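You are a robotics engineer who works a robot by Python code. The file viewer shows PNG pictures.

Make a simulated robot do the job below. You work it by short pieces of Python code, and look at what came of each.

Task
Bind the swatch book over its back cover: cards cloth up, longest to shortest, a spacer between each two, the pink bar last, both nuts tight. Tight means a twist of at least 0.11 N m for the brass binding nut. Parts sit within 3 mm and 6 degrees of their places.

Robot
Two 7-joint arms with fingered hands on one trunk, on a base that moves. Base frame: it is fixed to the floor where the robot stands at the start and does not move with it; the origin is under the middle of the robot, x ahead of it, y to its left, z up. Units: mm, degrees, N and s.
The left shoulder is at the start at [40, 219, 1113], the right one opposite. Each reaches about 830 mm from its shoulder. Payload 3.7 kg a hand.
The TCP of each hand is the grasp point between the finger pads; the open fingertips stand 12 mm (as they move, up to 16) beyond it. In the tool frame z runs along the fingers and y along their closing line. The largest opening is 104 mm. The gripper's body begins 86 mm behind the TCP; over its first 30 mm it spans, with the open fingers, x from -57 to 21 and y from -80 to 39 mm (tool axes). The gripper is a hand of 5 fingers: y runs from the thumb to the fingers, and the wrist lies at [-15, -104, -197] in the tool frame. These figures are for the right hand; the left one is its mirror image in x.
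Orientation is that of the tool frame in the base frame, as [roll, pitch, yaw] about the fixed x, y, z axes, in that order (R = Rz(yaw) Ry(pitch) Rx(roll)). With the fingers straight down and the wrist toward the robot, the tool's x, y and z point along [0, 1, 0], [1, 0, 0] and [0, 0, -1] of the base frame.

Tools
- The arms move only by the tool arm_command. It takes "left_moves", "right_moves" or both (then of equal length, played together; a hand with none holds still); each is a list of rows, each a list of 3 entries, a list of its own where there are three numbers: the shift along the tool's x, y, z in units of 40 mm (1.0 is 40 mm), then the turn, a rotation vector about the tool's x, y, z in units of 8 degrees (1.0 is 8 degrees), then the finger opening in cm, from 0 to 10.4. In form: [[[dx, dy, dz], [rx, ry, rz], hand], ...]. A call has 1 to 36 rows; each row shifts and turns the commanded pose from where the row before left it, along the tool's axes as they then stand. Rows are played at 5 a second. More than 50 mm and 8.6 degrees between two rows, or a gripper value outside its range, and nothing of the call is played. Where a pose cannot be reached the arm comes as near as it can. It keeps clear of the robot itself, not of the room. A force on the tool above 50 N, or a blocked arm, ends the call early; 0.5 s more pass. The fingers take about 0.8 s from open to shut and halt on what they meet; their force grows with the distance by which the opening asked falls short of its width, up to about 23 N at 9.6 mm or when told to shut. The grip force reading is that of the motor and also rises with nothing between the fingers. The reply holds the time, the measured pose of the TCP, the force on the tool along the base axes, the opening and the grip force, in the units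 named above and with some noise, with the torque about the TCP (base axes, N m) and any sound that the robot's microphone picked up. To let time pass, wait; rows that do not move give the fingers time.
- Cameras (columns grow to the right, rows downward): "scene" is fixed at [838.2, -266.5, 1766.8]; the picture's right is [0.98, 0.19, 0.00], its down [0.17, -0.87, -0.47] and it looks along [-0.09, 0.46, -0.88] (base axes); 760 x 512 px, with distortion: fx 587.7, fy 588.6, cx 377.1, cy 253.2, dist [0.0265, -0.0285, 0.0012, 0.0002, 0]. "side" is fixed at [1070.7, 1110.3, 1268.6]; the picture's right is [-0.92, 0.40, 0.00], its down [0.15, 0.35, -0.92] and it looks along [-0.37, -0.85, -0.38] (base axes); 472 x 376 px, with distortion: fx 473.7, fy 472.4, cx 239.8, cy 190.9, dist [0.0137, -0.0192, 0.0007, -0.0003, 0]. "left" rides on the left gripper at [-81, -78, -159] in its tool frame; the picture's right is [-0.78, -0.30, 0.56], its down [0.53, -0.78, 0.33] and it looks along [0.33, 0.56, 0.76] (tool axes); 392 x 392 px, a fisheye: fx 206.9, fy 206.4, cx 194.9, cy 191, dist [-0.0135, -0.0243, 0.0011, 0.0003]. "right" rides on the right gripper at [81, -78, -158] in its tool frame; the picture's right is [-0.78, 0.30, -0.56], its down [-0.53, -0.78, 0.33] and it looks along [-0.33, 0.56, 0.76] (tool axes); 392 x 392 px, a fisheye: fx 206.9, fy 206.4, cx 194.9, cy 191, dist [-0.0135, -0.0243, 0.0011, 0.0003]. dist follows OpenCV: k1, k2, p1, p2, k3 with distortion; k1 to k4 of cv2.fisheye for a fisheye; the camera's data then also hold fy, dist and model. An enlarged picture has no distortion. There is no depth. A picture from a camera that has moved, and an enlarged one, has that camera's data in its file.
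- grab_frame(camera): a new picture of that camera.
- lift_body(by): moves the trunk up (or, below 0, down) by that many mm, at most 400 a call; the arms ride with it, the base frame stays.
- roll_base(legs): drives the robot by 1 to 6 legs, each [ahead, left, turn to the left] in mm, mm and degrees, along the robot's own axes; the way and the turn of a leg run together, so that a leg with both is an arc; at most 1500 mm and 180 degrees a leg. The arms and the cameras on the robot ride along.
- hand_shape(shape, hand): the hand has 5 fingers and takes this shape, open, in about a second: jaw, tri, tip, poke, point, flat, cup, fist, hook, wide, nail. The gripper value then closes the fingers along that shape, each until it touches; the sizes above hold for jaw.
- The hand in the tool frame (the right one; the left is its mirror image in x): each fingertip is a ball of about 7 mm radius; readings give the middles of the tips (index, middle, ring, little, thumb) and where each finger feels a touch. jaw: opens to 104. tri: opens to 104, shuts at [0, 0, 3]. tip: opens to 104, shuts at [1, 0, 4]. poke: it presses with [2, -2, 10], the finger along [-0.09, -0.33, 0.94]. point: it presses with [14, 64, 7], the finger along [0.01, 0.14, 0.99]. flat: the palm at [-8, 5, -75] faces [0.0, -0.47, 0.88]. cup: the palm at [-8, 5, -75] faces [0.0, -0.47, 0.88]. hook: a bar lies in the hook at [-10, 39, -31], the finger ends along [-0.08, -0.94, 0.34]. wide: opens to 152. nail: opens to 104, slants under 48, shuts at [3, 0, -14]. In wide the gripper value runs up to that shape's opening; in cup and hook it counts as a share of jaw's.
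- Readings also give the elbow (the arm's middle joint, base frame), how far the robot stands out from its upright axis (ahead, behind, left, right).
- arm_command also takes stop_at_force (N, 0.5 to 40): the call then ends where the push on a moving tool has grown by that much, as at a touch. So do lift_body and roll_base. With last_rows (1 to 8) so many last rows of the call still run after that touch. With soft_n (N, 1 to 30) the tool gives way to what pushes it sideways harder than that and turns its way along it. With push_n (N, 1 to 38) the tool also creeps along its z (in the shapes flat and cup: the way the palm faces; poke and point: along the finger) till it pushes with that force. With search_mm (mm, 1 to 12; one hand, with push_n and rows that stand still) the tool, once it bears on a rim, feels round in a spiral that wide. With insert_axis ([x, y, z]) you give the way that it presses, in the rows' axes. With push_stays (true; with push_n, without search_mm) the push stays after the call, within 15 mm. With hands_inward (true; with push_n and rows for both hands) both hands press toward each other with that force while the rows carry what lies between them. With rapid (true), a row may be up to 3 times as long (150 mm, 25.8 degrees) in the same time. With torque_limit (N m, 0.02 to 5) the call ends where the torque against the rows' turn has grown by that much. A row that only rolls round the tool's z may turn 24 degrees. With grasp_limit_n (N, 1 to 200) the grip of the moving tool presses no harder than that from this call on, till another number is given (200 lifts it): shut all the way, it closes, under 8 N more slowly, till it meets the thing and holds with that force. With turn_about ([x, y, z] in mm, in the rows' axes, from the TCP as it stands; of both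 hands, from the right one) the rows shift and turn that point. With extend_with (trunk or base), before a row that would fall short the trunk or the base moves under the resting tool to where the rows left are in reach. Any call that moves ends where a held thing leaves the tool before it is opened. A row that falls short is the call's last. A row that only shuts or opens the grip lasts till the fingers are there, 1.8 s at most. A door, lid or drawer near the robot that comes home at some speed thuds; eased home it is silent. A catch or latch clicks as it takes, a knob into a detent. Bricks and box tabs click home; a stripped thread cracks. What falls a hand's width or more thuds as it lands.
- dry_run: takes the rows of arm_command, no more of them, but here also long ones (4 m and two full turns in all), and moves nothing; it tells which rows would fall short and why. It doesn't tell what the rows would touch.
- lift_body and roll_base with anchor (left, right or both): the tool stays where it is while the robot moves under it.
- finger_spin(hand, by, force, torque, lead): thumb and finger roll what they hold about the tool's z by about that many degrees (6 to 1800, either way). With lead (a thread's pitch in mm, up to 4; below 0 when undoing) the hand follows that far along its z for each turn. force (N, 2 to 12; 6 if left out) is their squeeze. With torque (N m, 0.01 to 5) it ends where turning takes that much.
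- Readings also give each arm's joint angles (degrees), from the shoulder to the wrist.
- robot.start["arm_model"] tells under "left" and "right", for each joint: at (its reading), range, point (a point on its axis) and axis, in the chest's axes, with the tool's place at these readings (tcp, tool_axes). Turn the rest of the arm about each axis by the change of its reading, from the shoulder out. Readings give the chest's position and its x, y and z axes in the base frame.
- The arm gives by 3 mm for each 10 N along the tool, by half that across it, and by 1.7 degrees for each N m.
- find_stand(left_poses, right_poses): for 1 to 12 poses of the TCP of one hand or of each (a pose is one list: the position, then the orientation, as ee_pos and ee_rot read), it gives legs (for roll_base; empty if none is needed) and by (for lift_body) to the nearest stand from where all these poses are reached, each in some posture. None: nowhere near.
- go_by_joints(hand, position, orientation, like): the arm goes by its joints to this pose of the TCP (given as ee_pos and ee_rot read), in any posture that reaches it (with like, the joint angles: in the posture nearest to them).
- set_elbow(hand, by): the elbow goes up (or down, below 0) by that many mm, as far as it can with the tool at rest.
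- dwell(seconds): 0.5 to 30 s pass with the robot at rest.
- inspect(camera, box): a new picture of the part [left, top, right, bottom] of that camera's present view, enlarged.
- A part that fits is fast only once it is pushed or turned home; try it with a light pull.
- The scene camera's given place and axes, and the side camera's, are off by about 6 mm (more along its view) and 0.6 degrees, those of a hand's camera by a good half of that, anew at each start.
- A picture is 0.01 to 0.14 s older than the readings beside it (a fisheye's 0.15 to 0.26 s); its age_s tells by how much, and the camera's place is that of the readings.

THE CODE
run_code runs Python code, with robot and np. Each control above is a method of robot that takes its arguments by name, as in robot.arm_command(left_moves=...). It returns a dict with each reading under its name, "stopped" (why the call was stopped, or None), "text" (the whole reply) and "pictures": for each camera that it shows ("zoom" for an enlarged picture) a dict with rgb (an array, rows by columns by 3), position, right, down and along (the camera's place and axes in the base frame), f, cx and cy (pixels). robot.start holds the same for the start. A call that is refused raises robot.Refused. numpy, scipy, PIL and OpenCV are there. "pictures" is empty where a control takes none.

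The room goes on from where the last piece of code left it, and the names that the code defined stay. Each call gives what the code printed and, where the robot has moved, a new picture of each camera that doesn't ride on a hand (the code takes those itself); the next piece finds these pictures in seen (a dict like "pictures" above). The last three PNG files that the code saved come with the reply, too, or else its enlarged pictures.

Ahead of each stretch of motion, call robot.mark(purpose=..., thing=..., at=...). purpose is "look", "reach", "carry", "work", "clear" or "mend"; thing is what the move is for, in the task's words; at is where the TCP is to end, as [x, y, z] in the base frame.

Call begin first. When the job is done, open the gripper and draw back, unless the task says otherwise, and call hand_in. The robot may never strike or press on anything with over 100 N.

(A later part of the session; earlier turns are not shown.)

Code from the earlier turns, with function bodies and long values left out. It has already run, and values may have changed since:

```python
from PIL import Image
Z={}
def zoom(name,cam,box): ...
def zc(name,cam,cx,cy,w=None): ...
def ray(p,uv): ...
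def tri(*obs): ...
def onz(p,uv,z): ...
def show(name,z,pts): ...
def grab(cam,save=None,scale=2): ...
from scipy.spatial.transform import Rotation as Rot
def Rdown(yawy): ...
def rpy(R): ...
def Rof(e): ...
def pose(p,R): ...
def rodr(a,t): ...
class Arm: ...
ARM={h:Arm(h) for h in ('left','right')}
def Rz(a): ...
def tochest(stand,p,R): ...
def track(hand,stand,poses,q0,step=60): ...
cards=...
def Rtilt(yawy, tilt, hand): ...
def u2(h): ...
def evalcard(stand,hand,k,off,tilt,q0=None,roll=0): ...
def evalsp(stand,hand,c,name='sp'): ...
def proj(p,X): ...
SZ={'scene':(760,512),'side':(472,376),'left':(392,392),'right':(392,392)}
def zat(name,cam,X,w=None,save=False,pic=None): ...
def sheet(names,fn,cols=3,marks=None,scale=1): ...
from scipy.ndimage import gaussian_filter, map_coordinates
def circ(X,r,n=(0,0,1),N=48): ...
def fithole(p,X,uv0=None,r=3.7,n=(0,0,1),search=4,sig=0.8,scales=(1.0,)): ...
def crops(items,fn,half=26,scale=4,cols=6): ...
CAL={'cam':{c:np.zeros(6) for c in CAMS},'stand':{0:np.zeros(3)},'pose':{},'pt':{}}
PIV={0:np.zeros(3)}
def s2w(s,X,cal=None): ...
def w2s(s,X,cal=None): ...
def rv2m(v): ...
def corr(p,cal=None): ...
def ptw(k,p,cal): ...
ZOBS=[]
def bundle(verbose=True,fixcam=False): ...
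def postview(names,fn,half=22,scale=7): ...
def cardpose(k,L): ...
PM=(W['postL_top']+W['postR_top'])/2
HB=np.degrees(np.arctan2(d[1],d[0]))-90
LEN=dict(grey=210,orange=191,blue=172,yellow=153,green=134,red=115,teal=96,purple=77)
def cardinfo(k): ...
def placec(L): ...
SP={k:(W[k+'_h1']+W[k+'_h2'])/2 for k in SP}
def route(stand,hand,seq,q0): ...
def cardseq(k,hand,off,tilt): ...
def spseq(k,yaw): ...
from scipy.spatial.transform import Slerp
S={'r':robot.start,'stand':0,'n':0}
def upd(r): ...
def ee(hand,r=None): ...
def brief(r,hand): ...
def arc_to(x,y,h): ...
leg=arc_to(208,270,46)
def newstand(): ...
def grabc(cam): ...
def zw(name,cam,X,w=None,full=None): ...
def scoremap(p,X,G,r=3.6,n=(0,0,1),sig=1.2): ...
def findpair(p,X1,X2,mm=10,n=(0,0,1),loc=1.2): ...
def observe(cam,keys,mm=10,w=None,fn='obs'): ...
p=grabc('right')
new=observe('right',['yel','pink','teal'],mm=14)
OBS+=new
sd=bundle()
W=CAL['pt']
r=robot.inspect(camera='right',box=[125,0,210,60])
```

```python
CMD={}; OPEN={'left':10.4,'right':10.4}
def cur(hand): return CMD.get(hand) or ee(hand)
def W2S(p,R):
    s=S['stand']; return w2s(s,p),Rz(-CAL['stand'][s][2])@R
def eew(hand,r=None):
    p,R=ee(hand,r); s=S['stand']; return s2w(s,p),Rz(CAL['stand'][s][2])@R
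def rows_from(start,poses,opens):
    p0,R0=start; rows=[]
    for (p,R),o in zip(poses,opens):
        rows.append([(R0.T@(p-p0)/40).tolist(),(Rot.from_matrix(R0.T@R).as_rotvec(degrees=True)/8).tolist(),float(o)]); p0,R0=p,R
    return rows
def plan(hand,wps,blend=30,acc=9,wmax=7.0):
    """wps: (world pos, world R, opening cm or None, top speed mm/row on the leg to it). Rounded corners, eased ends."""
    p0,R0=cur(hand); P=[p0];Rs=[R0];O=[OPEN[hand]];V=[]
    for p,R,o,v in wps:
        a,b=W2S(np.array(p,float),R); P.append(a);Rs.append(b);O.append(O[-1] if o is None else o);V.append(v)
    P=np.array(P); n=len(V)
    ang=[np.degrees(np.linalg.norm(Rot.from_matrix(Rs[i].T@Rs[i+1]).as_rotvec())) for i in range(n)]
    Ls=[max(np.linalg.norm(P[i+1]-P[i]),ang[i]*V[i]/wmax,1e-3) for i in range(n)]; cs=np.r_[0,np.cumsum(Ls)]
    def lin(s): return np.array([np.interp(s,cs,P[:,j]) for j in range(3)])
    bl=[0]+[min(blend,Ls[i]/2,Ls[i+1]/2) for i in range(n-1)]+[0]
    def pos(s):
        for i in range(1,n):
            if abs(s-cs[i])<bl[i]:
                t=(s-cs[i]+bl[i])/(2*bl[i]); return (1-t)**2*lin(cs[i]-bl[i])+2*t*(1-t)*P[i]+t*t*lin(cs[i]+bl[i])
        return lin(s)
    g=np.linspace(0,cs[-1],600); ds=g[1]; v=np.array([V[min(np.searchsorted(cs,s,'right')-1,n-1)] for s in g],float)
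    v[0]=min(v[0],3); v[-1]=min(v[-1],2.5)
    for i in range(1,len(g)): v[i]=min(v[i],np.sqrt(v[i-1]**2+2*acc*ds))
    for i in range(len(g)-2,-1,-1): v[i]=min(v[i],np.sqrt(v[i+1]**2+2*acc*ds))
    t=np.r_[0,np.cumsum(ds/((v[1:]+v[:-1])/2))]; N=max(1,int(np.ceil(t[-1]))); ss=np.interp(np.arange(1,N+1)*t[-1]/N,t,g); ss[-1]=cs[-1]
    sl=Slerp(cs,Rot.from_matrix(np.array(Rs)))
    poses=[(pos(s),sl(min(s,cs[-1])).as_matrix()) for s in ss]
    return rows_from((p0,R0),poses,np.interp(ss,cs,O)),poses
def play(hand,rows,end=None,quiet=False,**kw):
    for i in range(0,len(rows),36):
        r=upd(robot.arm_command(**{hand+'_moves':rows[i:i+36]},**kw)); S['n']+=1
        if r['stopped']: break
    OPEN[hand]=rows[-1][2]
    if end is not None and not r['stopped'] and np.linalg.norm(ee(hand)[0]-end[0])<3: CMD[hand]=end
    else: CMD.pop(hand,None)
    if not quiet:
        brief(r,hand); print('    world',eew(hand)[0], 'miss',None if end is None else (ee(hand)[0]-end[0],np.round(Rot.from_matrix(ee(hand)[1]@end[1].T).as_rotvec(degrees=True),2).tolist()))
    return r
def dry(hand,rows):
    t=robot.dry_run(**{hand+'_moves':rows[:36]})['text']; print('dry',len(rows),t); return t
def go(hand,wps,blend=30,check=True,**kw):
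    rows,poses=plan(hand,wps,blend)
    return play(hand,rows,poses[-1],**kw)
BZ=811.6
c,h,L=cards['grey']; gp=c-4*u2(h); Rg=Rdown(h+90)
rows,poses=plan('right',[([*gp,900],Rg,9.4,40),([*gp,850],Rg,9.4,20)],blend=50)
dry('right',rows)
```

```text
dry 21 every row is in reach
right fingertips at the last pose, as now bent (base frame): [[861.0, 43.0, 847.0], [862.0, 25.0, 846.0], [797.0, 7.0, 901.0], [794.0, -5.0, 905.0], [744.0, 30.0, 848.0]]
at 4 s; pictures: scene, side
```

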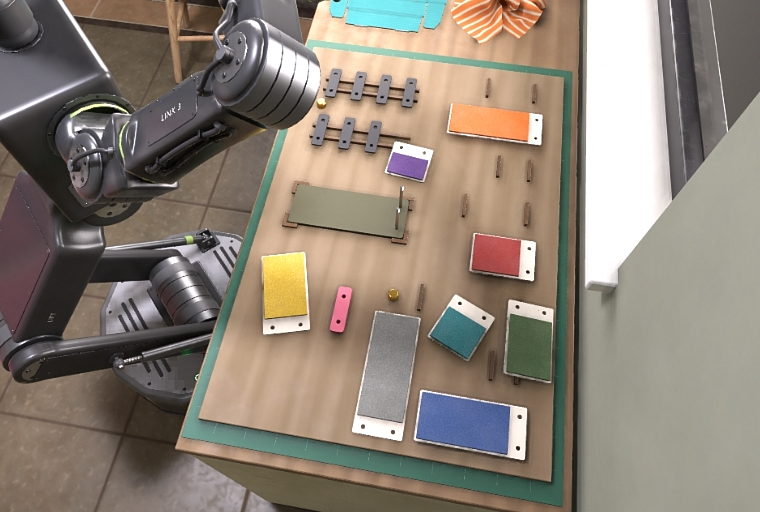

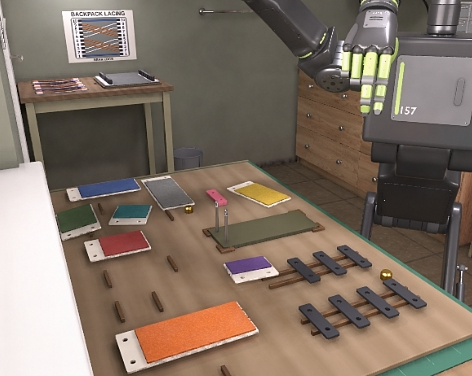

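```python
robot.mark(purpose='reach',thing='grey card (longest)',at=w2s(1,[*gp,817]).tolist())
r=play('right',rows,poses[-1])
p=grabc('right'); Image.fromarray(p['rgb']).resize((784,784),Image.LANCZOS).save('hr.png')
new=observe('right',['grey','blue','teal','green','red','pink'],mm=6)
zw('t','side',[*gp,840]); sheet(['t'],'t')
```

```text
t=7.0 stopped=None pos=[679.9, 277.2, 1011.8] rot=[-179.6, 0.2, 115.2] F=[0.2, 0.2, 0.0] T=[-0.03, 0.0, -0.03] w=96.8 ff=0.1
    right_fingertips: [[9.4, 55.8, 4.0], [-9.5, 57.2, 3.8], [-25.2, -7.3, -55.2], [-35.6, -8.1, -61.6], [0.3, -57.3, 2.2]]
    right_joint angles: [143.8, 89.8, -116.3, 143.8, 76.8, -96.4, 72.1]
    right_elbow: [644.5, -54.9, 1124.0]
    right hand out of reach, approached as far as the arm can: row 10 (row 10: joint 4 at its end (1 is at the shoulder); short by 30.0 mm and 2.0 degrees)
    right joints allow a turn about the tool's z of: [100.0, -240.0]
    world [ 680.1  272.  1011.8] miss (array([-124.9,  244.1,  161.8]), [-0.29, 0.34, 23.21])
at 7 s; pictures: scene, side, hr.png, obs.png, t.png
```

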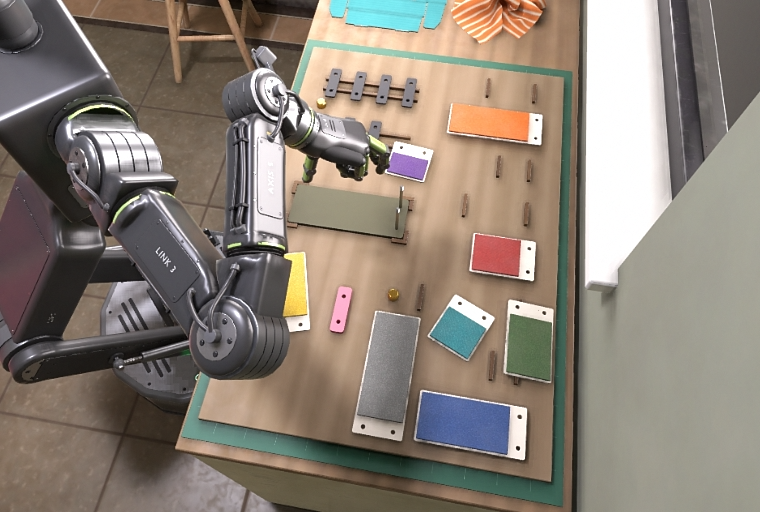

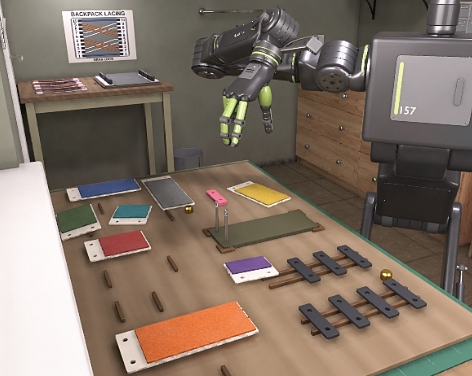

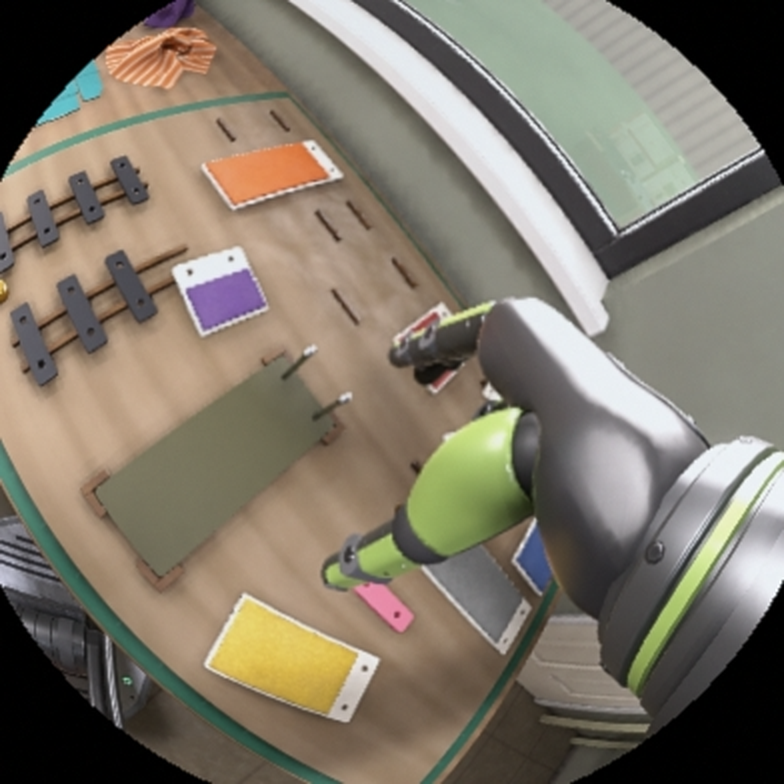

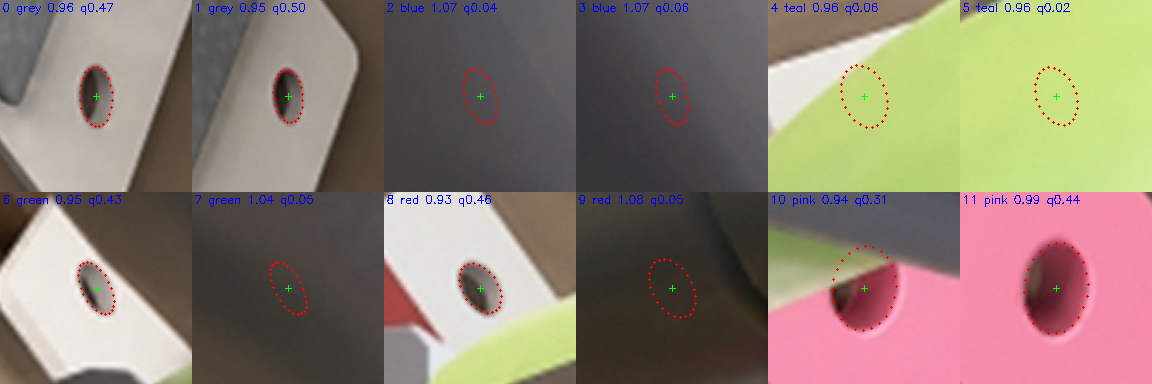

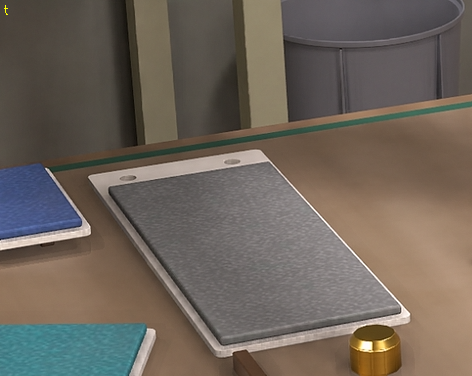

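```python
OBS+=[new[i] for i in (0,1,6,8,11)]
new=observe('right',['yel','purple','or','B3'],mm=5)
OBS+=[(a,b,c,1.0 if a[0] in 'AB' else d) for (a,b,c,d) in new]
sd=bundle(); W=CAL['pt']
def refresh():
    global W,PM,HB
    W=CAL['pt']; PM=(W['postL_top']+W['postR_top'])/2; d=W['postL_top']-W['postR_top']; HB=np.degrees(np.arctan2(d[1],d[0]))-90
    for k in LEN:
        m,h=cardinfo(k); cards[k]=(m[:2]-(LEN[k]/2-13)*u2(h),h,LEN[k])
    for k in SP: SP[k]=(W[k+'_h1']+W[k+'_h2'])/2
refresh()
def wcheck(hand,poses):
    r=S['r']; C=np.array(r['chest axes']).T; o=np.array(r['chest position']); a=ARM[hand]; sh=o+C@a.P[1]
    wt=a.R0.T@(a.P[5]-a.tcp); d=[np.linalg.norm(p+R@wt-sh) for p,R in poses]
    q=np.array(r[hand+'_joint angles']); worst=0; qs=[]
    for p,R in poses:
        q,err,ps=a.ik(C.T@(p-o),C.T@R,q,center=0.3,it=25); worst=max(worst,err); qs.append(q)
    qs=np.array(qs); print('wrist dist %.0f..%.0f'%(min(d),max(d)),'ik err %.1f'%worst,'qmin',qs.min(0).round(),'qmax',qs.max(0).round())
    return min(d)>248 and max(d)<606 and worst<3
c,h,L=cards['grey']; gp=c-4*u2(h); Rg=Rdown(h+90); print(gp,h)
rows,poses=plan('right',[([790,190,965],Rdown(14),None,35),([*gp,900],Rg,9.4,35),([*gp,850],Rg,9.4,20)],blend=60)
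print(wcheck('right',poses[1:])); 
```

```text
('cam', 'scene') [2.86, -6.0, 5.3, 0.09, -0.03, 0.16] +- [1.65, 1.69, 1.89, 0.03, 0.06, 0.09]
('cam', 'side') [-4.45, -0.78, -2.47, 0.01, 0.15, 0.39] +- [2.46, 1.95, 1.85, 0.02, 0.09, 0.05]
('cam', 'left') [-2.92, -2.86, 2.66, -0.04, 0.02, -0.07] +- [1.41, 1.25, 1.71, 0.08, 0.07, 0.09]
('cam', 'right') [-1.72, 1.27, 5.31, 0.08, 0.17, -0.16] +- [1.37, 1.13, 1.69, 0.06, 0.05, 0.08]
('stand', 1) [2.25, 3.0, -1.28] +- [0.83, 0.91, 0.06]
{'scene': 0.07, 'side': 0.09, 'left': 0.11, 'right': 0.16}
[801.5  26.5] -89.2951593543163
wrist dist 236..332 ik err 0.9 qmin [ 65.  93. -92. 122.  51. -95.  55.] qmax [117. 127. -77. 142.  74. -40.  69.]
False
at 7 s; pictures: obs.png
```

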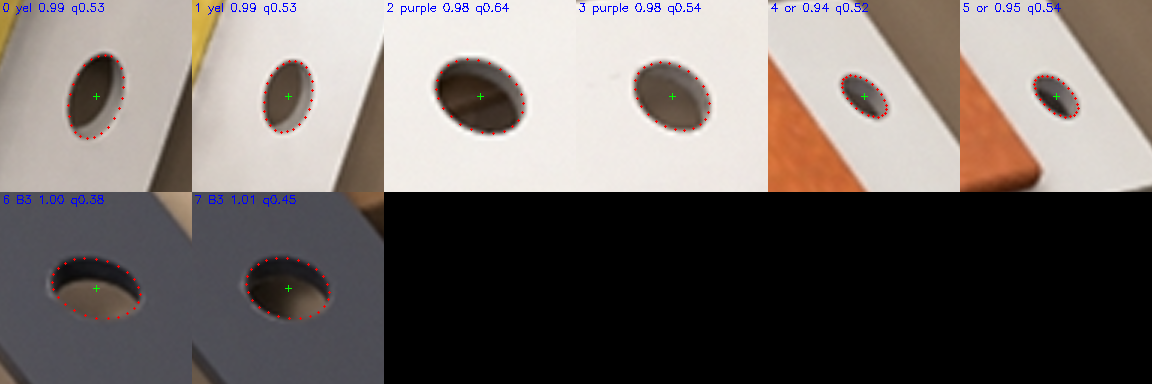

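```python
r=play('right',rows,poses[-1])
p=grabc('right'); Image.fromarray(p['rgb']).resize((784,784),Image.LANCZOS).save('hr.png')
new=observe('right',['grey','blue','teal','green','red','pink'],mm=5)
zw('t','side',[*gp,840]); zw('t2','scene',[*gp,830],w=190); sheet(['t','t2'],'t')
```

```text
t=11.1 stopped=None pos=[805.2, 38.6, 849.0] rot=[-179.9, -0.1, 92.2] F=[0.3, -0.3, -0.2] T=[-0.02, 0.0, 0.01] w=95.5 ff=0.0
    right_fingertips: [[8.0, 50.1, 5.9], [-9.0, 55.2, 4.4], [-25.2, -7.3, -55.2], [-35.6, -8.1, -61.6], [0.4, -54.5, 2.4]]
    right_joint angles: [131.3, 136.9, -116.3, 121.4, 47.3, -76.7, 32.0]
    right_elbow: [460.1, -126.0, 962.0]
    right joints allow a turn about the tool's z of: [130.0, -200.0]
    world [802.3  28.4 849. ] miss (array([ 0.8,  1.9, -1. ]), [0.1, 0.1, 0.21])
at 11 s; pictures: scene, side, hr.png, obs.png, t.png
```

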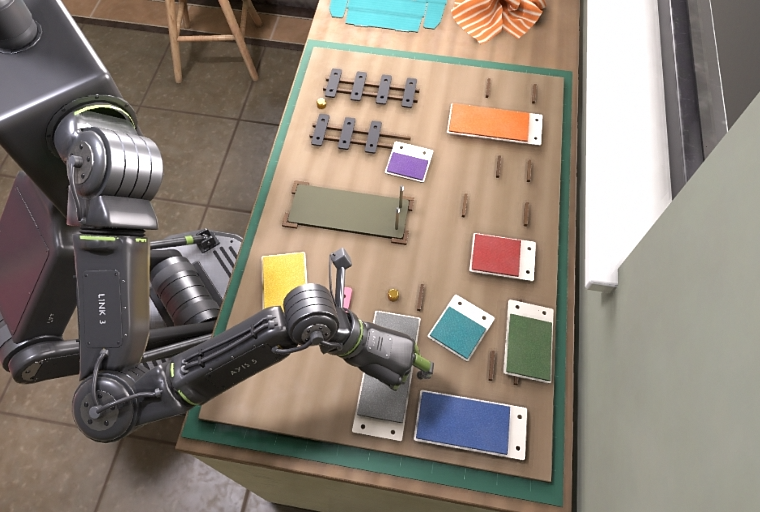

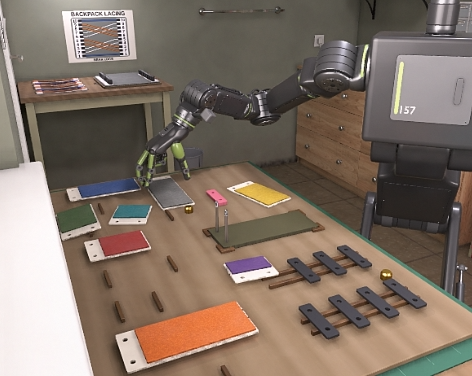

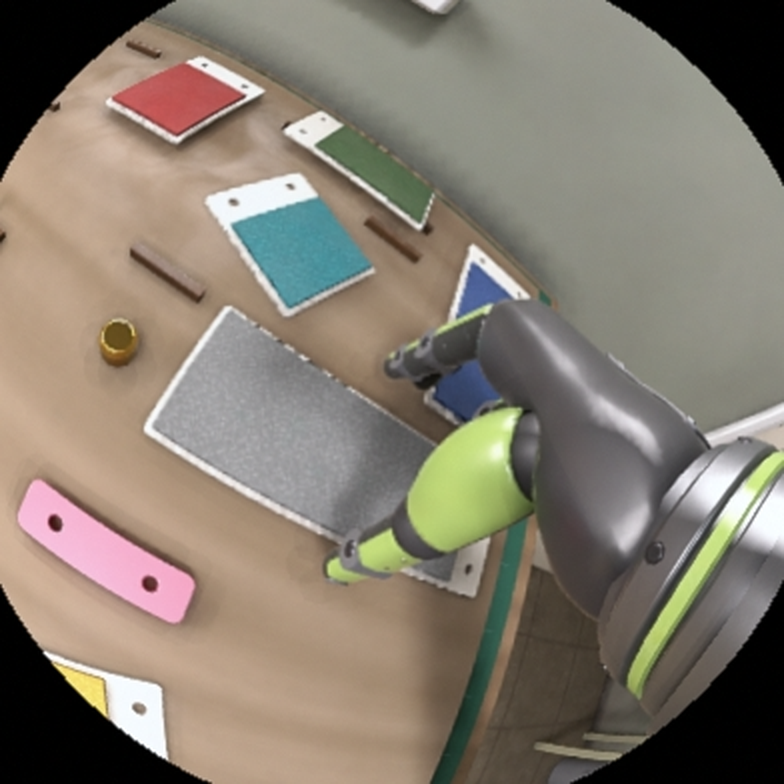

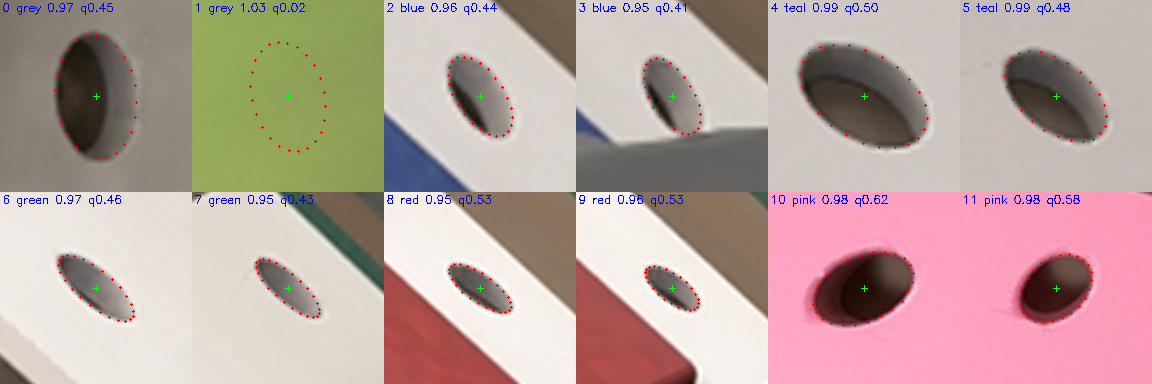

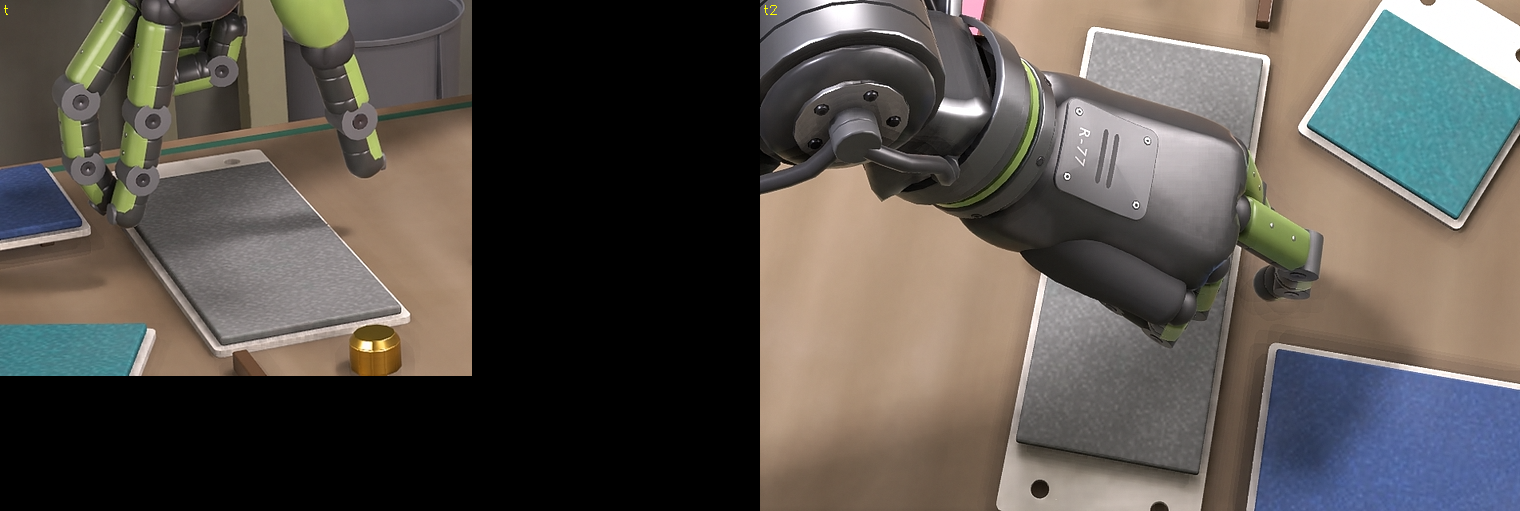

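```python
OBS+=[o for i,o in enumerate(new) if i not in (1,3)]
sd=bundle(); refresh(); BZ=W['grey_h1'][2]-3; print('BZ',BZ)
def Rx_(a): return Rot.from_euler('x',a,degrees=True).as_matrix()
def Ry_(a): return Rot.from_euler('y',a,degrees=True).as_matrix()
c,h,L=cards['grey']; gp=c-4*u2(h); Rg=Rdown(h+90)@Rx_(-1.5); print(gp,eew('right')[0])
CMD.pop('right',None)
gq=gp+1.0*u2(h+90)
r=go('right',[([*gq,BZ+17],Rg,None,12)])
p,R=cur('right')
rows=rows_from((p,R),[(p-[0,0,1.5*i],R) for i in range(1,8)],[9.4]*7)
r=play('right',rows,stop_at_force=2.0)
print('TCP above board',eew('right')[0][2]-BZ)
def tipsw(hand):
    p,R=eew(hand); return np.array(S['r'][hand+'_fingertips'])@R.T+p
print(tipsw('right')-[0,0,BZ])
zw('t','side',[*gp,820]); zw('t2','right',[*(gp+[44,0]),BZ+5],w=70); zw('t3','right',[*(gp-[46,0]),BZ+5],w=70); sheet(['t','t2','t3'],'t')
```

```text
('cam', 'scene') [4.25, -5.15, 4.54, 0.1, -0.06, 0.1] +- [1.38, 1.65, 1.82, 0.03, 0.06, 0.08]
('cam', 'side') [-4.24, 0.07, -3.8, 0.02, 0.09, 0.36] +- [2.42, 1.89, 1.74, 0.02, 0.08, 0.04]
('cam', 'left') [-2.71, -3.41, 2.88, -0.09, 0.01, -0.11] +- [1.35, 1.19, 1.61, 0.08, 0.07, 0.08]
('cam', 'right') [-0.7, 1.23, 6.0, 0.12, 0.13, -0.2] +- [1.28, 0.91, 1.59, 0.06, 0.05, 0.07]
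('stand', 1) [1.54, 3.27, -1.29] +- [0.59, 0.79, 0.06]
{'scene': 0.08, 'side': 0.1, 'left': 0.1, 'right': 0.17}
BZ 811.0012919174266
[802.7  26.1] [801.6  28.6 849. ]
t=12.2 stopped=None pos=[808.5, 34.8, 826.9] rot=[178.5, -0.2, 91.8] F=[0.4, 0.6, 0.3] T=[0.0, 0.0, 0.04] w=95.5 ff=0.1
    right_fingertips: [[8.0, 50.1, 5.9], [-9.0, 55.2, 4.4], [-25.2, -7.3, -55.2], [-35.6, -8.1, -61.6], [0.4, -54.5, 2.4]]
    right_joint angles: [126.2, 136.7, -119.2, 120.4, 44.8, -68.5, 36.0]
    right_elbow: [452.5, -132.8, 976.0]
    right joints allow a turn about the tool's z of: [120.0, -200.0]
    world [804.8  24.8 826.9] miss (array([ 1.2, -1.3, -1.1]), [0.2, 0.01, -0.26])
t=13.6 stopped=stopped in row 5 (right hand): the force on the tool changed by as much as was asked; the commanded pose now lies on the row's line, as far along as the tool got pos=[807.8, 35.2, 823.1] rot=[178.8, -0.1, 91.8] F=[0.4, -0.2, 0.9] T=[0.0, 0.05, -0.04] w=95.5 ff=0.1
    right_fingertips: [[7.7, 50.5, 5.1], [-9.0, 55.2, 4.4], [-25.2, -7.3, -55.2], [-35.6, -8.1, -61.6], [0.4, -54.5, 2.4]]
    right_touch: [-, -, -, -, [0.0, -55.0, 9.9]]
    right_joint angles: [121.9, 135.1, -119.0, 120.2, 45.4, -65.4, 38.8]
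    right_elbow: [455.7, -142.2, 991.4]
    right joints allow a turn about the tool's z of: [120.0, -200.0]
    stopped in row 5 (right hand): the force on the tool changed by as much as was asked; the commanded pose now lies on the row's line, as far along as the tool got
    world [804.1  25.2 823.1] miss None
TCP above board 12.098708082573467
[[854.7  33.3   8.1]
 [859.5  16.7   8.8]
 [795.9  -0.2  67.1]
 [795.1 -10.6  73.5]
 [749.7  25.1   8.6]]
at 14 s; pictures: scene, side, t.png
```

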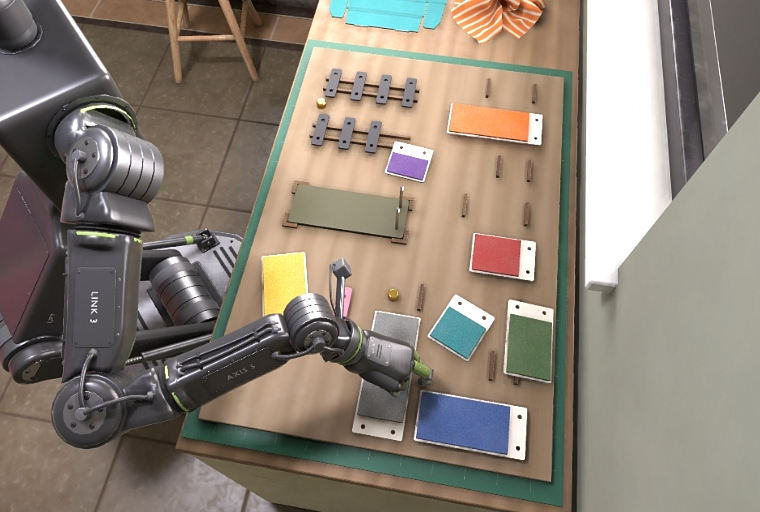

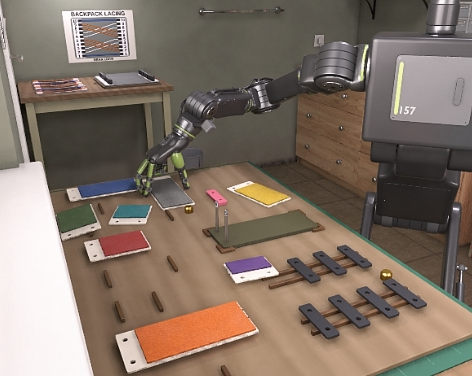

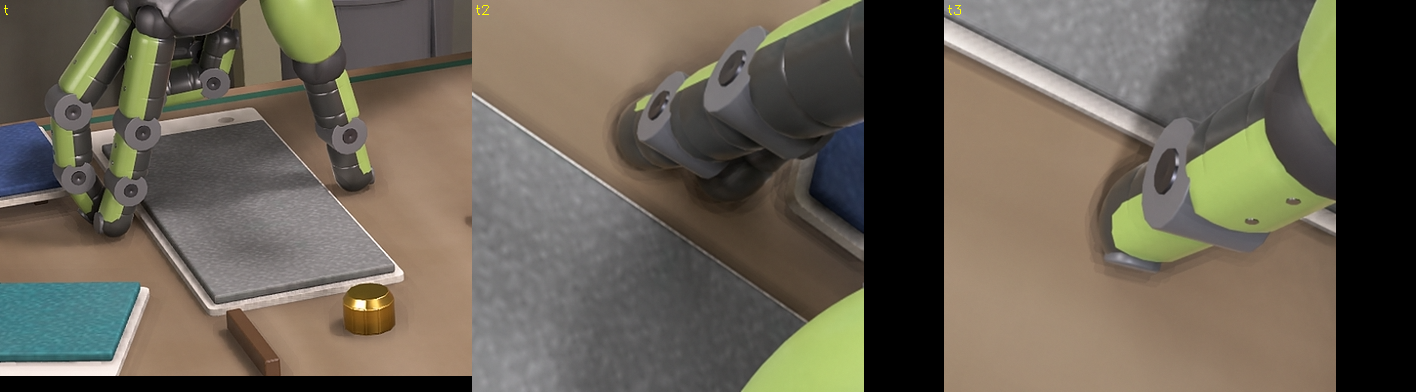

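```python
ZOBS.append(('grey_h1',BZ+1.1+3,0.4))
Z0=[[0,0,0],[0,0,0]]
r=play('right',[Z0+[9.4]]*2+[Z0+[6.6]]*3,push_n=3,grasp_limit_n=7)
print(tipsw('right')-[0,0,BZ+1.1])
zw('t','side',[*gp,820]); zw('t2','right',[*(gp+[44,0]),BZ+5],w=70); zw('t3','right',[*(gp-[46,0]),BZ+5],w=70); sheet(['t','t2','t3'],'t')
```

```text
t=15.7 stopped=None pos=[807.6, 36.0, 823.9] rot=[178.8, -0.1, 91.9] F=[-2.1, -0.6, 3.2] T=[0.0, 0.09, -0.01] w=71.8 ff=4.9
    right_mean force: [-1.11, -0.32, 3.34]
    right_fingertips: [[8.1, 42.8, 4.9], [-9.7, 40.6, 5.1], [-25.4, -5.8, -62.5], [-35.8, -7.5, -66.6], [-0.6, -45.2, 2.3]]
    right_touch: [[8.8, 36.5, 7.3], [-8.6, 36.2, 7.6], -, -, [1.5, -44.9, 7.5]]
    right_joint angles: [121.8, 134.9, -118.9, 120.2, 45.5, -65.5, 38.9]
    right_elbow: [456.7, -146.1, 990.9]
    right joints allow a turn about the tool's z of: [120.0, -200.0]
    world [804.   26.  823.9] miss None
[[846.8  34.5   7.8]
 [844.8  16.7   7.5]
 [797.1   0.4  74.1]
 [795.4 -10.   78.2]
 [758.8  24.9   8.6]]
at 16 s; pictures: scene, side, t.png
```

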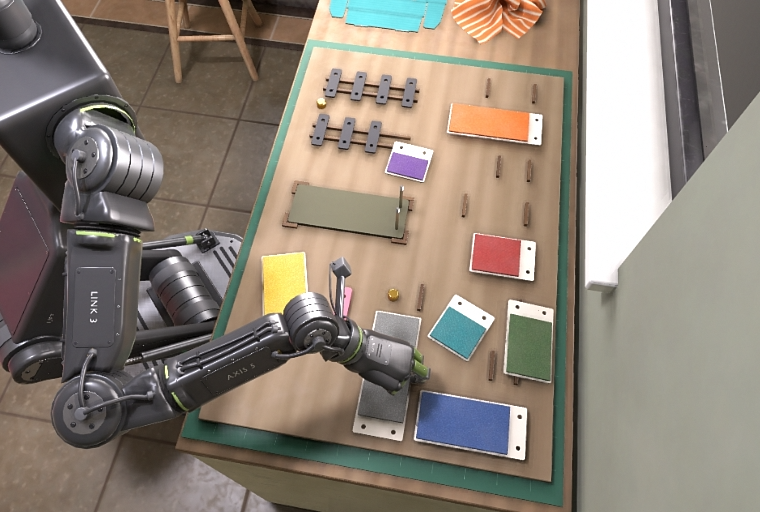

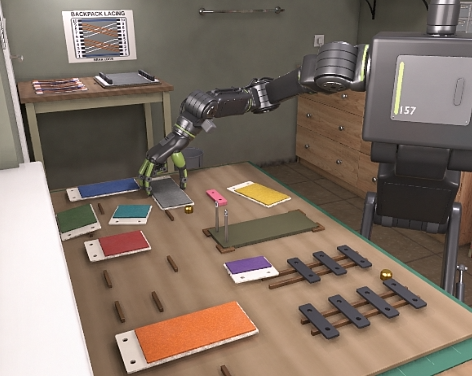

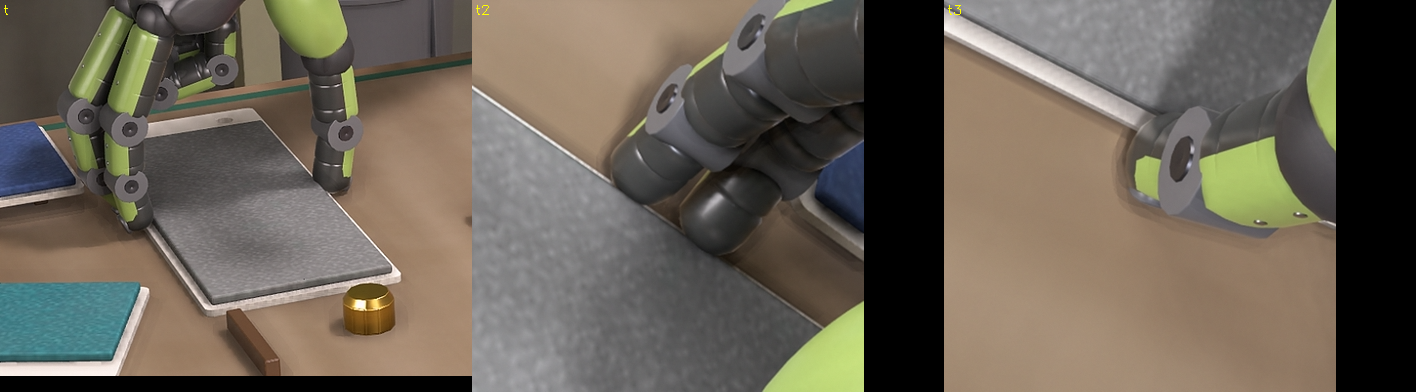

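```python
robot.mark(purpose='carry',thing='grey card (longest)',at=w2s(1,[*(placec(210)-4*u2(HB)),836]).tolist())
p,R=cur('right')
ps=[(p+[0,0,z],R) for z in (2,6,12,20,28)]
r=play('right',rows_from((p,R),ps,[6.6]*5),ps[-1])
zw('t','side',[*gp,830]); zw('t2','right',[*(gp+[44,0]),BZ+33],w=70); zw('t3','right',[*(gp-[46,0]),BZ+33],w=70); sheet(['t','t2','t3'],'t')
```

```text
t=17.2 stopped=stopped in row 5 (right hand): the held thing left the tool; the commanded pose is now the measured one pos=[808.6, 35.1, 845.3] rot=[178.4, -0.1, 91.9] F=[0.3, -0.2, -0.2] T=[-0.04, -0.02, 0.0] w=65.8 ff=0.0
    right_fingertips: [[8.2, 40.0, 3.6], [-8.8, 39.6, 3.6], [-24.8, -8.0, -56.9], [-35.9, -8.8, -63.5], [0.1, -40.4, 3.2]]
    right_joint angles: [120.2, 134.0, -114.7, 121.6, 48.2, -68.0, 38.9]
    right_elbow: [459.2, -145.6, 1002.5]
    right joints allow a turn about the tool's z of: [120.0, -200.0]
    stopped in row 5 (right hand): the held thing left the tool; the commanded pose is now the measured one
    world [804.9  25.1 845.3] miss (array([ 1. , -0.9, -6.6]), [0.01, -0.4, -0.0])
at 17 s; pictures: scene, side, t.png
```

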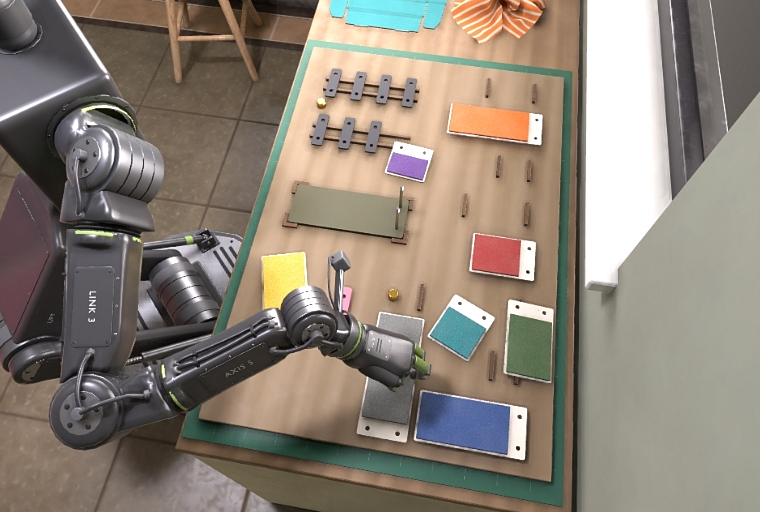

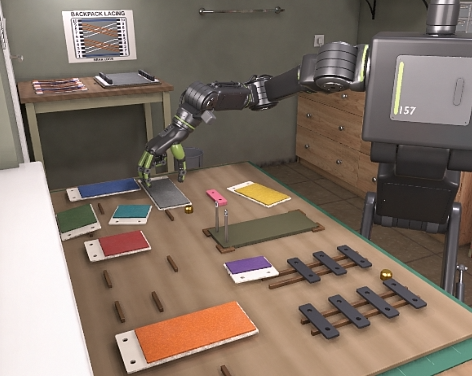

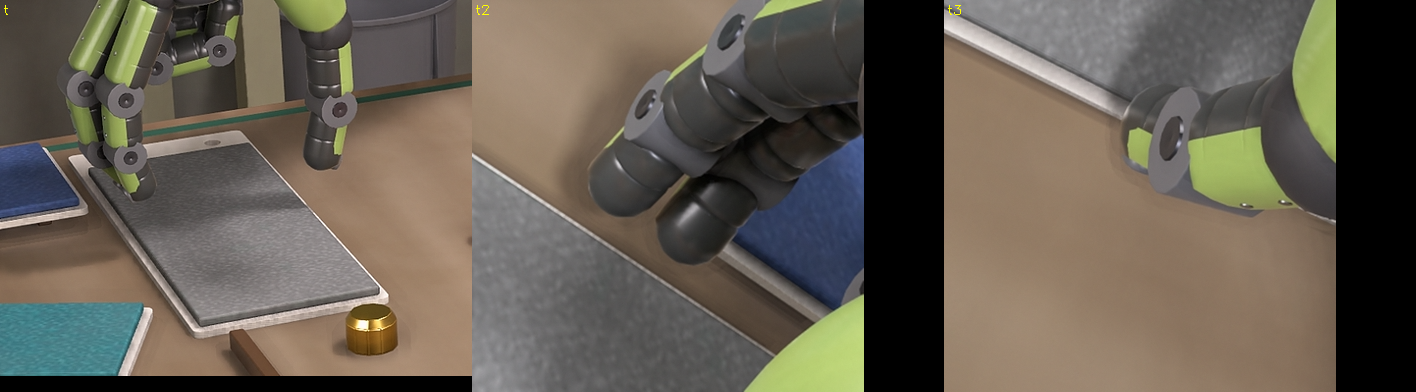

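```python
zw('e_s','scene',[790,-125,808]); zw('e_r','right',[760,-125,808],w=70); zw('e_s2','scene',[560,-115,808]); zw('e_d','side',[560,720,808],w=80)
sheet(['e_s','e_r'],'t'); sheet(['e_s2','e_d'],'t2'); sheet(['r0_grey','r0_blue','l0_grey','l0_yel'],'t3',cols=2,scale=2)
```

```text
at 17 s; pictures: t.png, t2.png, t3.png
```

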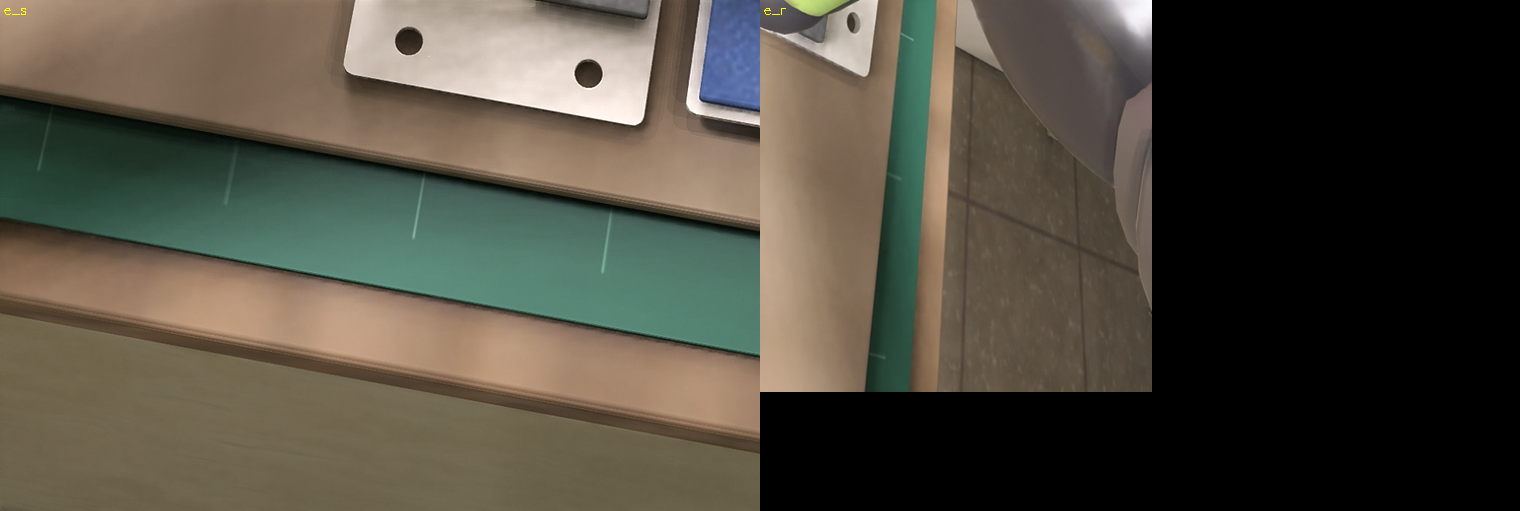

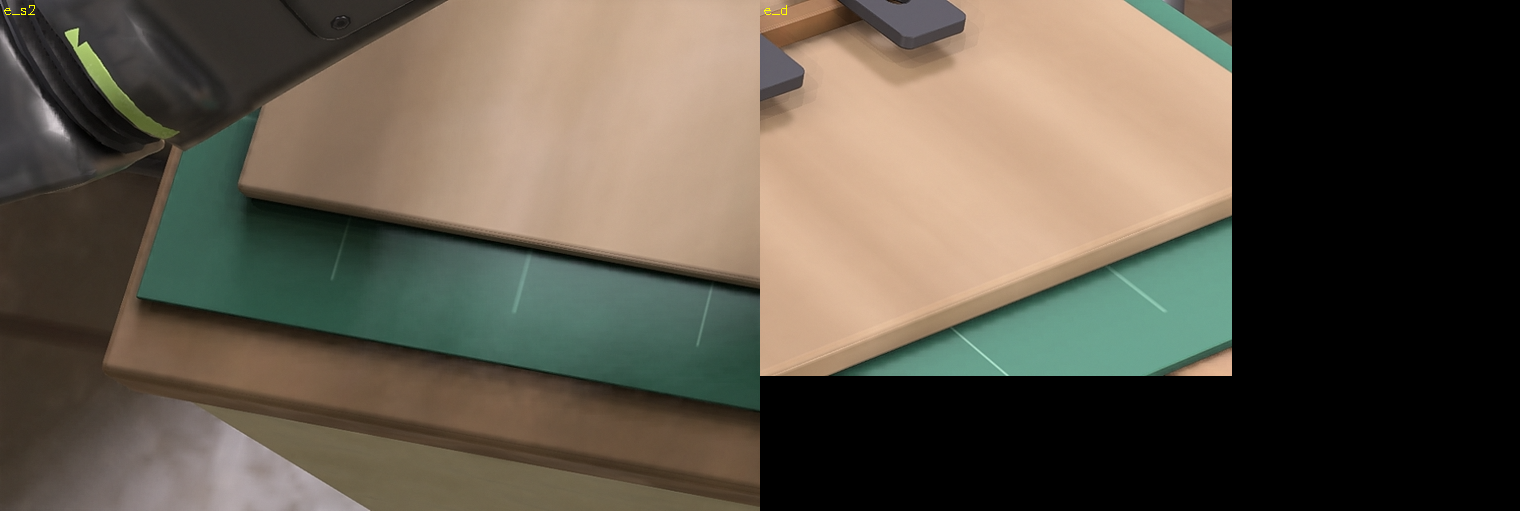

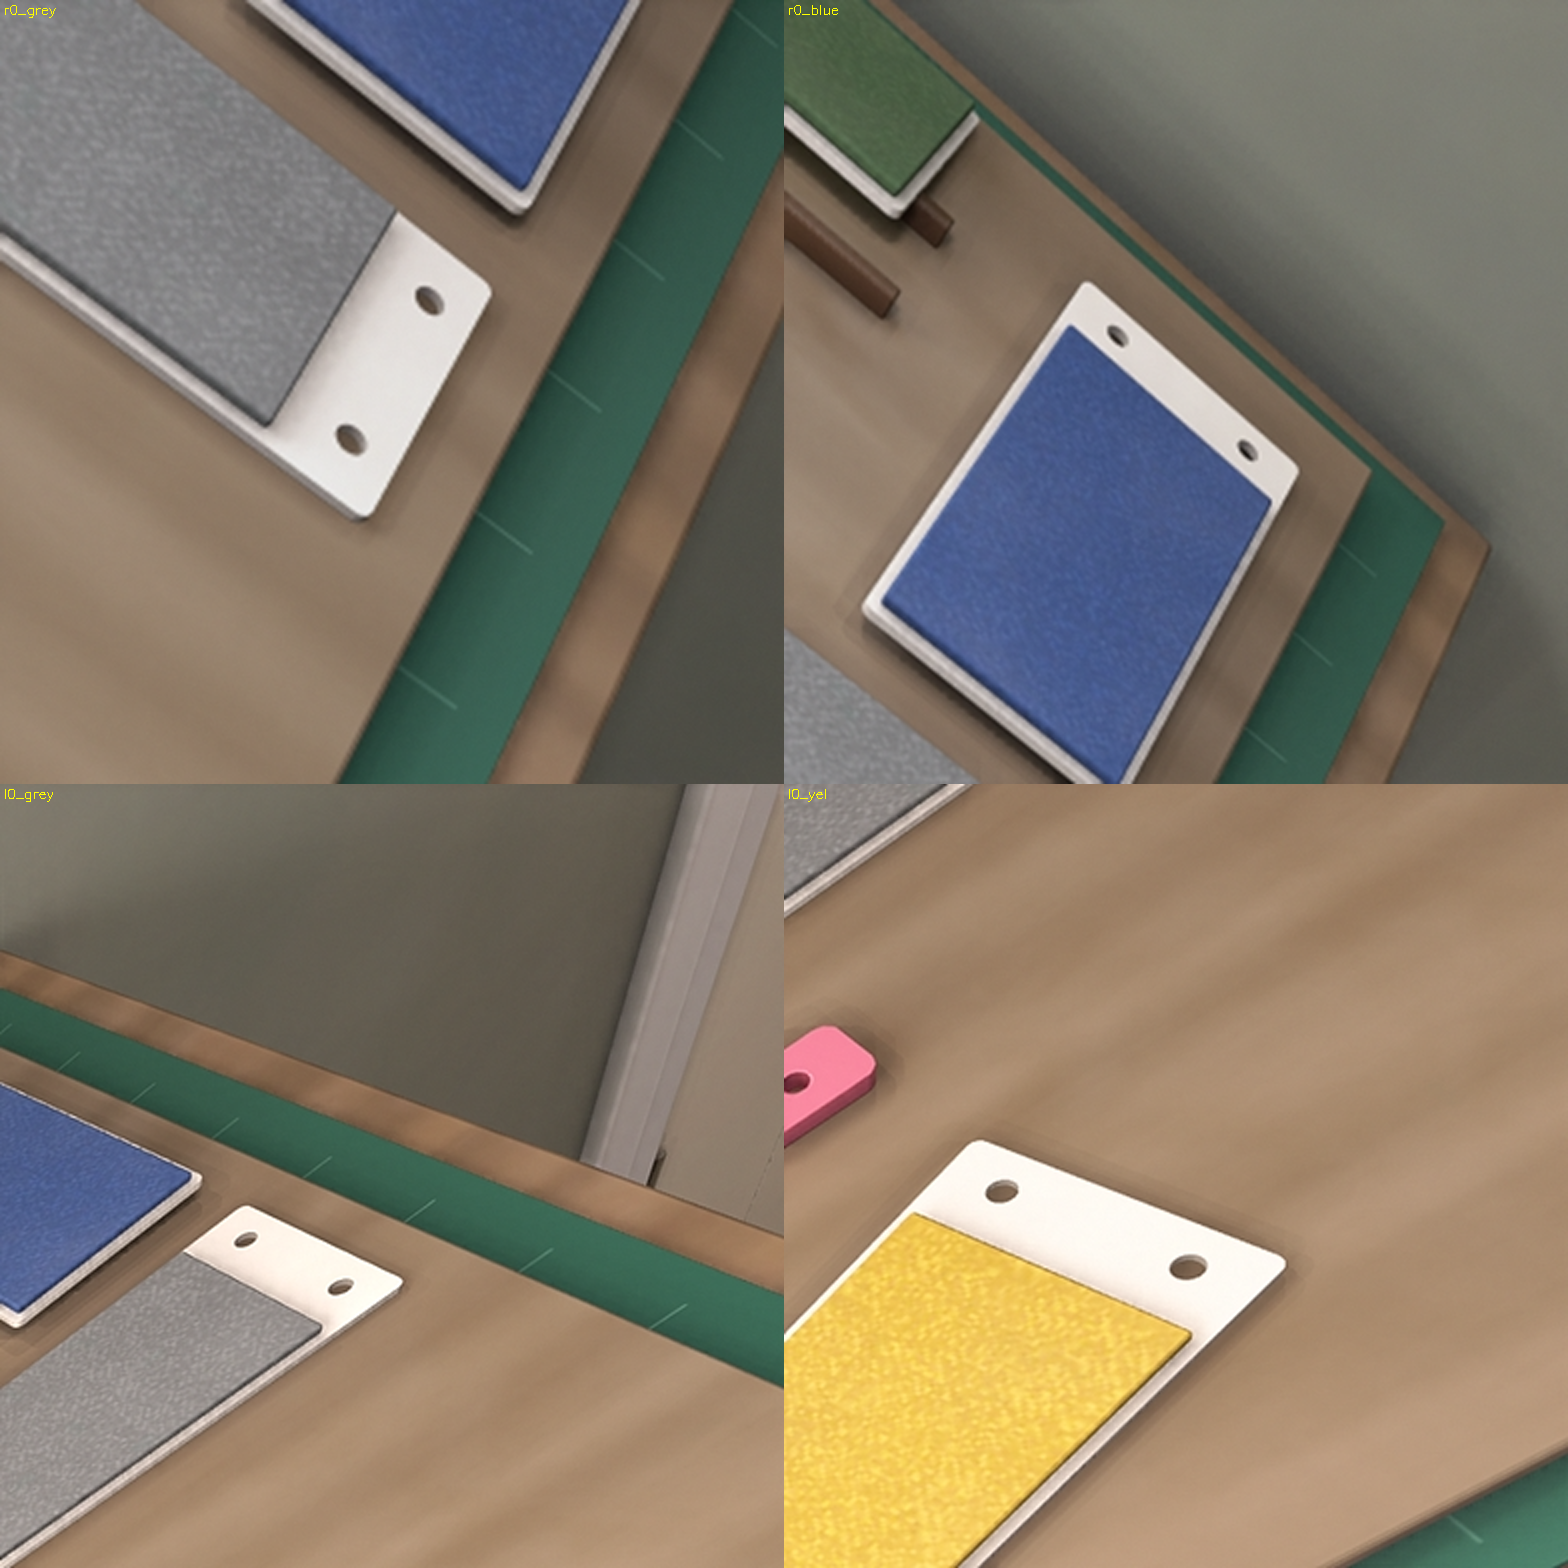

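```python
sd=bundle(False); refresh(); BZ=W['grey_h1'][2]-3; print('BZ',BZ)
es=corr(Z['e_s']); rg=corr(Z['r0_grey']); lg=corr(Z['l0_grey'])
for a,b,c in [((602.5,272),(664/2,281/2),(331/2,(1156-784)/2)),((413.5,238),(600/2,410/2),(435/2,(1199-784)/2)),((226,204),(532/2,554/2),(553/2,(1248-784)/2))]:
    print('tick',tri((es,a),(rg,b),(lg,c)))
print('board edge',[onz(rg,(u/2,v/2),BZ) for u,v in [(338,782),(548,370),(730,0)]])
print('mat edge',[onz(es,uv,BZ-6) for uv in [(0,217),(759,354)]],'table edge',[onz(es,uv,BZ-8) for uv in [(0,298),(759,436)]])
ed=corr(Z['e_d']); print('corner',onz(corr(Z['e_s2']),(239,186),BZ))
# grey card now
g1=fithole(es,W['grey_h1'],np.array([409,41.]),r=3.62); g2=fithole(es,W['grey_h2'],np.array([589,73.]),r=3.62)
a=onz(es,g1[0],BZ+3); b=onz(es,g2[0],BZ+3); print(a,b,np.linalg.norm(a-b))
def from_holes(a,b,L,hguess):
    d=a-b; h=np.degrees(np.arctan2(d[1],d[0]))-90
    if abs((h-hguess+180)%360-180)>90: h+=180
    h=(h+180)%360-180; return (a+b)[:2]/2-(L/2-13)*u2(h),h
gc,gh=from_holes(a,b,210,-89); print(gc,gh,cards['grey'],cards['blue'])
```

```text
BZ 812.0552585171804
tick (array([ 848.6, -113.3,  822.9]), [np.float64(6.7274737782174014), np.float64(16.377210060868244), np.float64(14.77049331620976)])
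tick (array([ 800. , -113.9,  823.9]), [np.float64(7.295164395947786), np.float64(17.31180112699439), np.float64(15.587584978452165)])
tick (array([ 751.4, -114.7,  824.6]), [np.float64(7.514361864215696), np.float64(18.07776868035334), np.float64(16.42208301583754)])
board edge [array([ 705.1, -102.8,  812.1]), array([ 837.6, -100.5,  812.1]), array([986.8, -96.5, 812.1])]
mat edge [array([ 691.1, -133.8,  806.1]), array([ 890.3, -129.5,  806.1])] table edge [array([ 695.9, -152.9,  804.1]), array([ 893.3, -148.6,  804.1])]
corner [ 518.4 -105.6  812.1]
[787.3 -71.4 815.1] [835.3 -70.6 815.1] 48.01422380457484
[809.9  21. ] -89.1271838420081 (array([802.6,  22.1]), np.float64(-89.22991792223968), 210) (array([947.7, -35.2]), np.float64(1.1167045240557343), 172)
at 17 s; pictures: none, as the robot has not moved
```

```python
for a,b,c in [((602.5,272),(600/2,410/2),(331/2,(1156-784)/2)),((413.5,238),(532/2,554/2),(435/2,(1199-784)/2)),((226,204),(456/2,709/2),(553/2,(1248-784)/2))]:
    print('tick',tri((es,a),(rg,b)),tri((es,a),(lg,c)))
```

```text
tick (array([ 847.5, -117.2,  803.4]), [np.float64(0.058928401543819155), np.float64(0.05892840154385097)]) (array([ 847.5, -117.1,  803.1]), [np.float64(0.13872326813634245), np.float64(0.1387232681363166)])
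tick (array([ 797.7, -118.3,  803.1]), [np.float64(0.2761495237025036), np.float64(0.276149523702506)]) (array([ 797.7, -118.2,  803. ]), [np.float64(0.16425621623568853), np.float64(0.16425621623557637)])
tick (array([ 747.8, -119.2,  802.7]), [np.float64(0.24369843743143266), np.float64(0.24369843743126413)]) (array([ 747.7, -119.2,  802.9]), [np.float64(0.3001818208998547), np.float64(0.3001818208997199)])
at 17 s; pictures: none, as the robot has not moved
```

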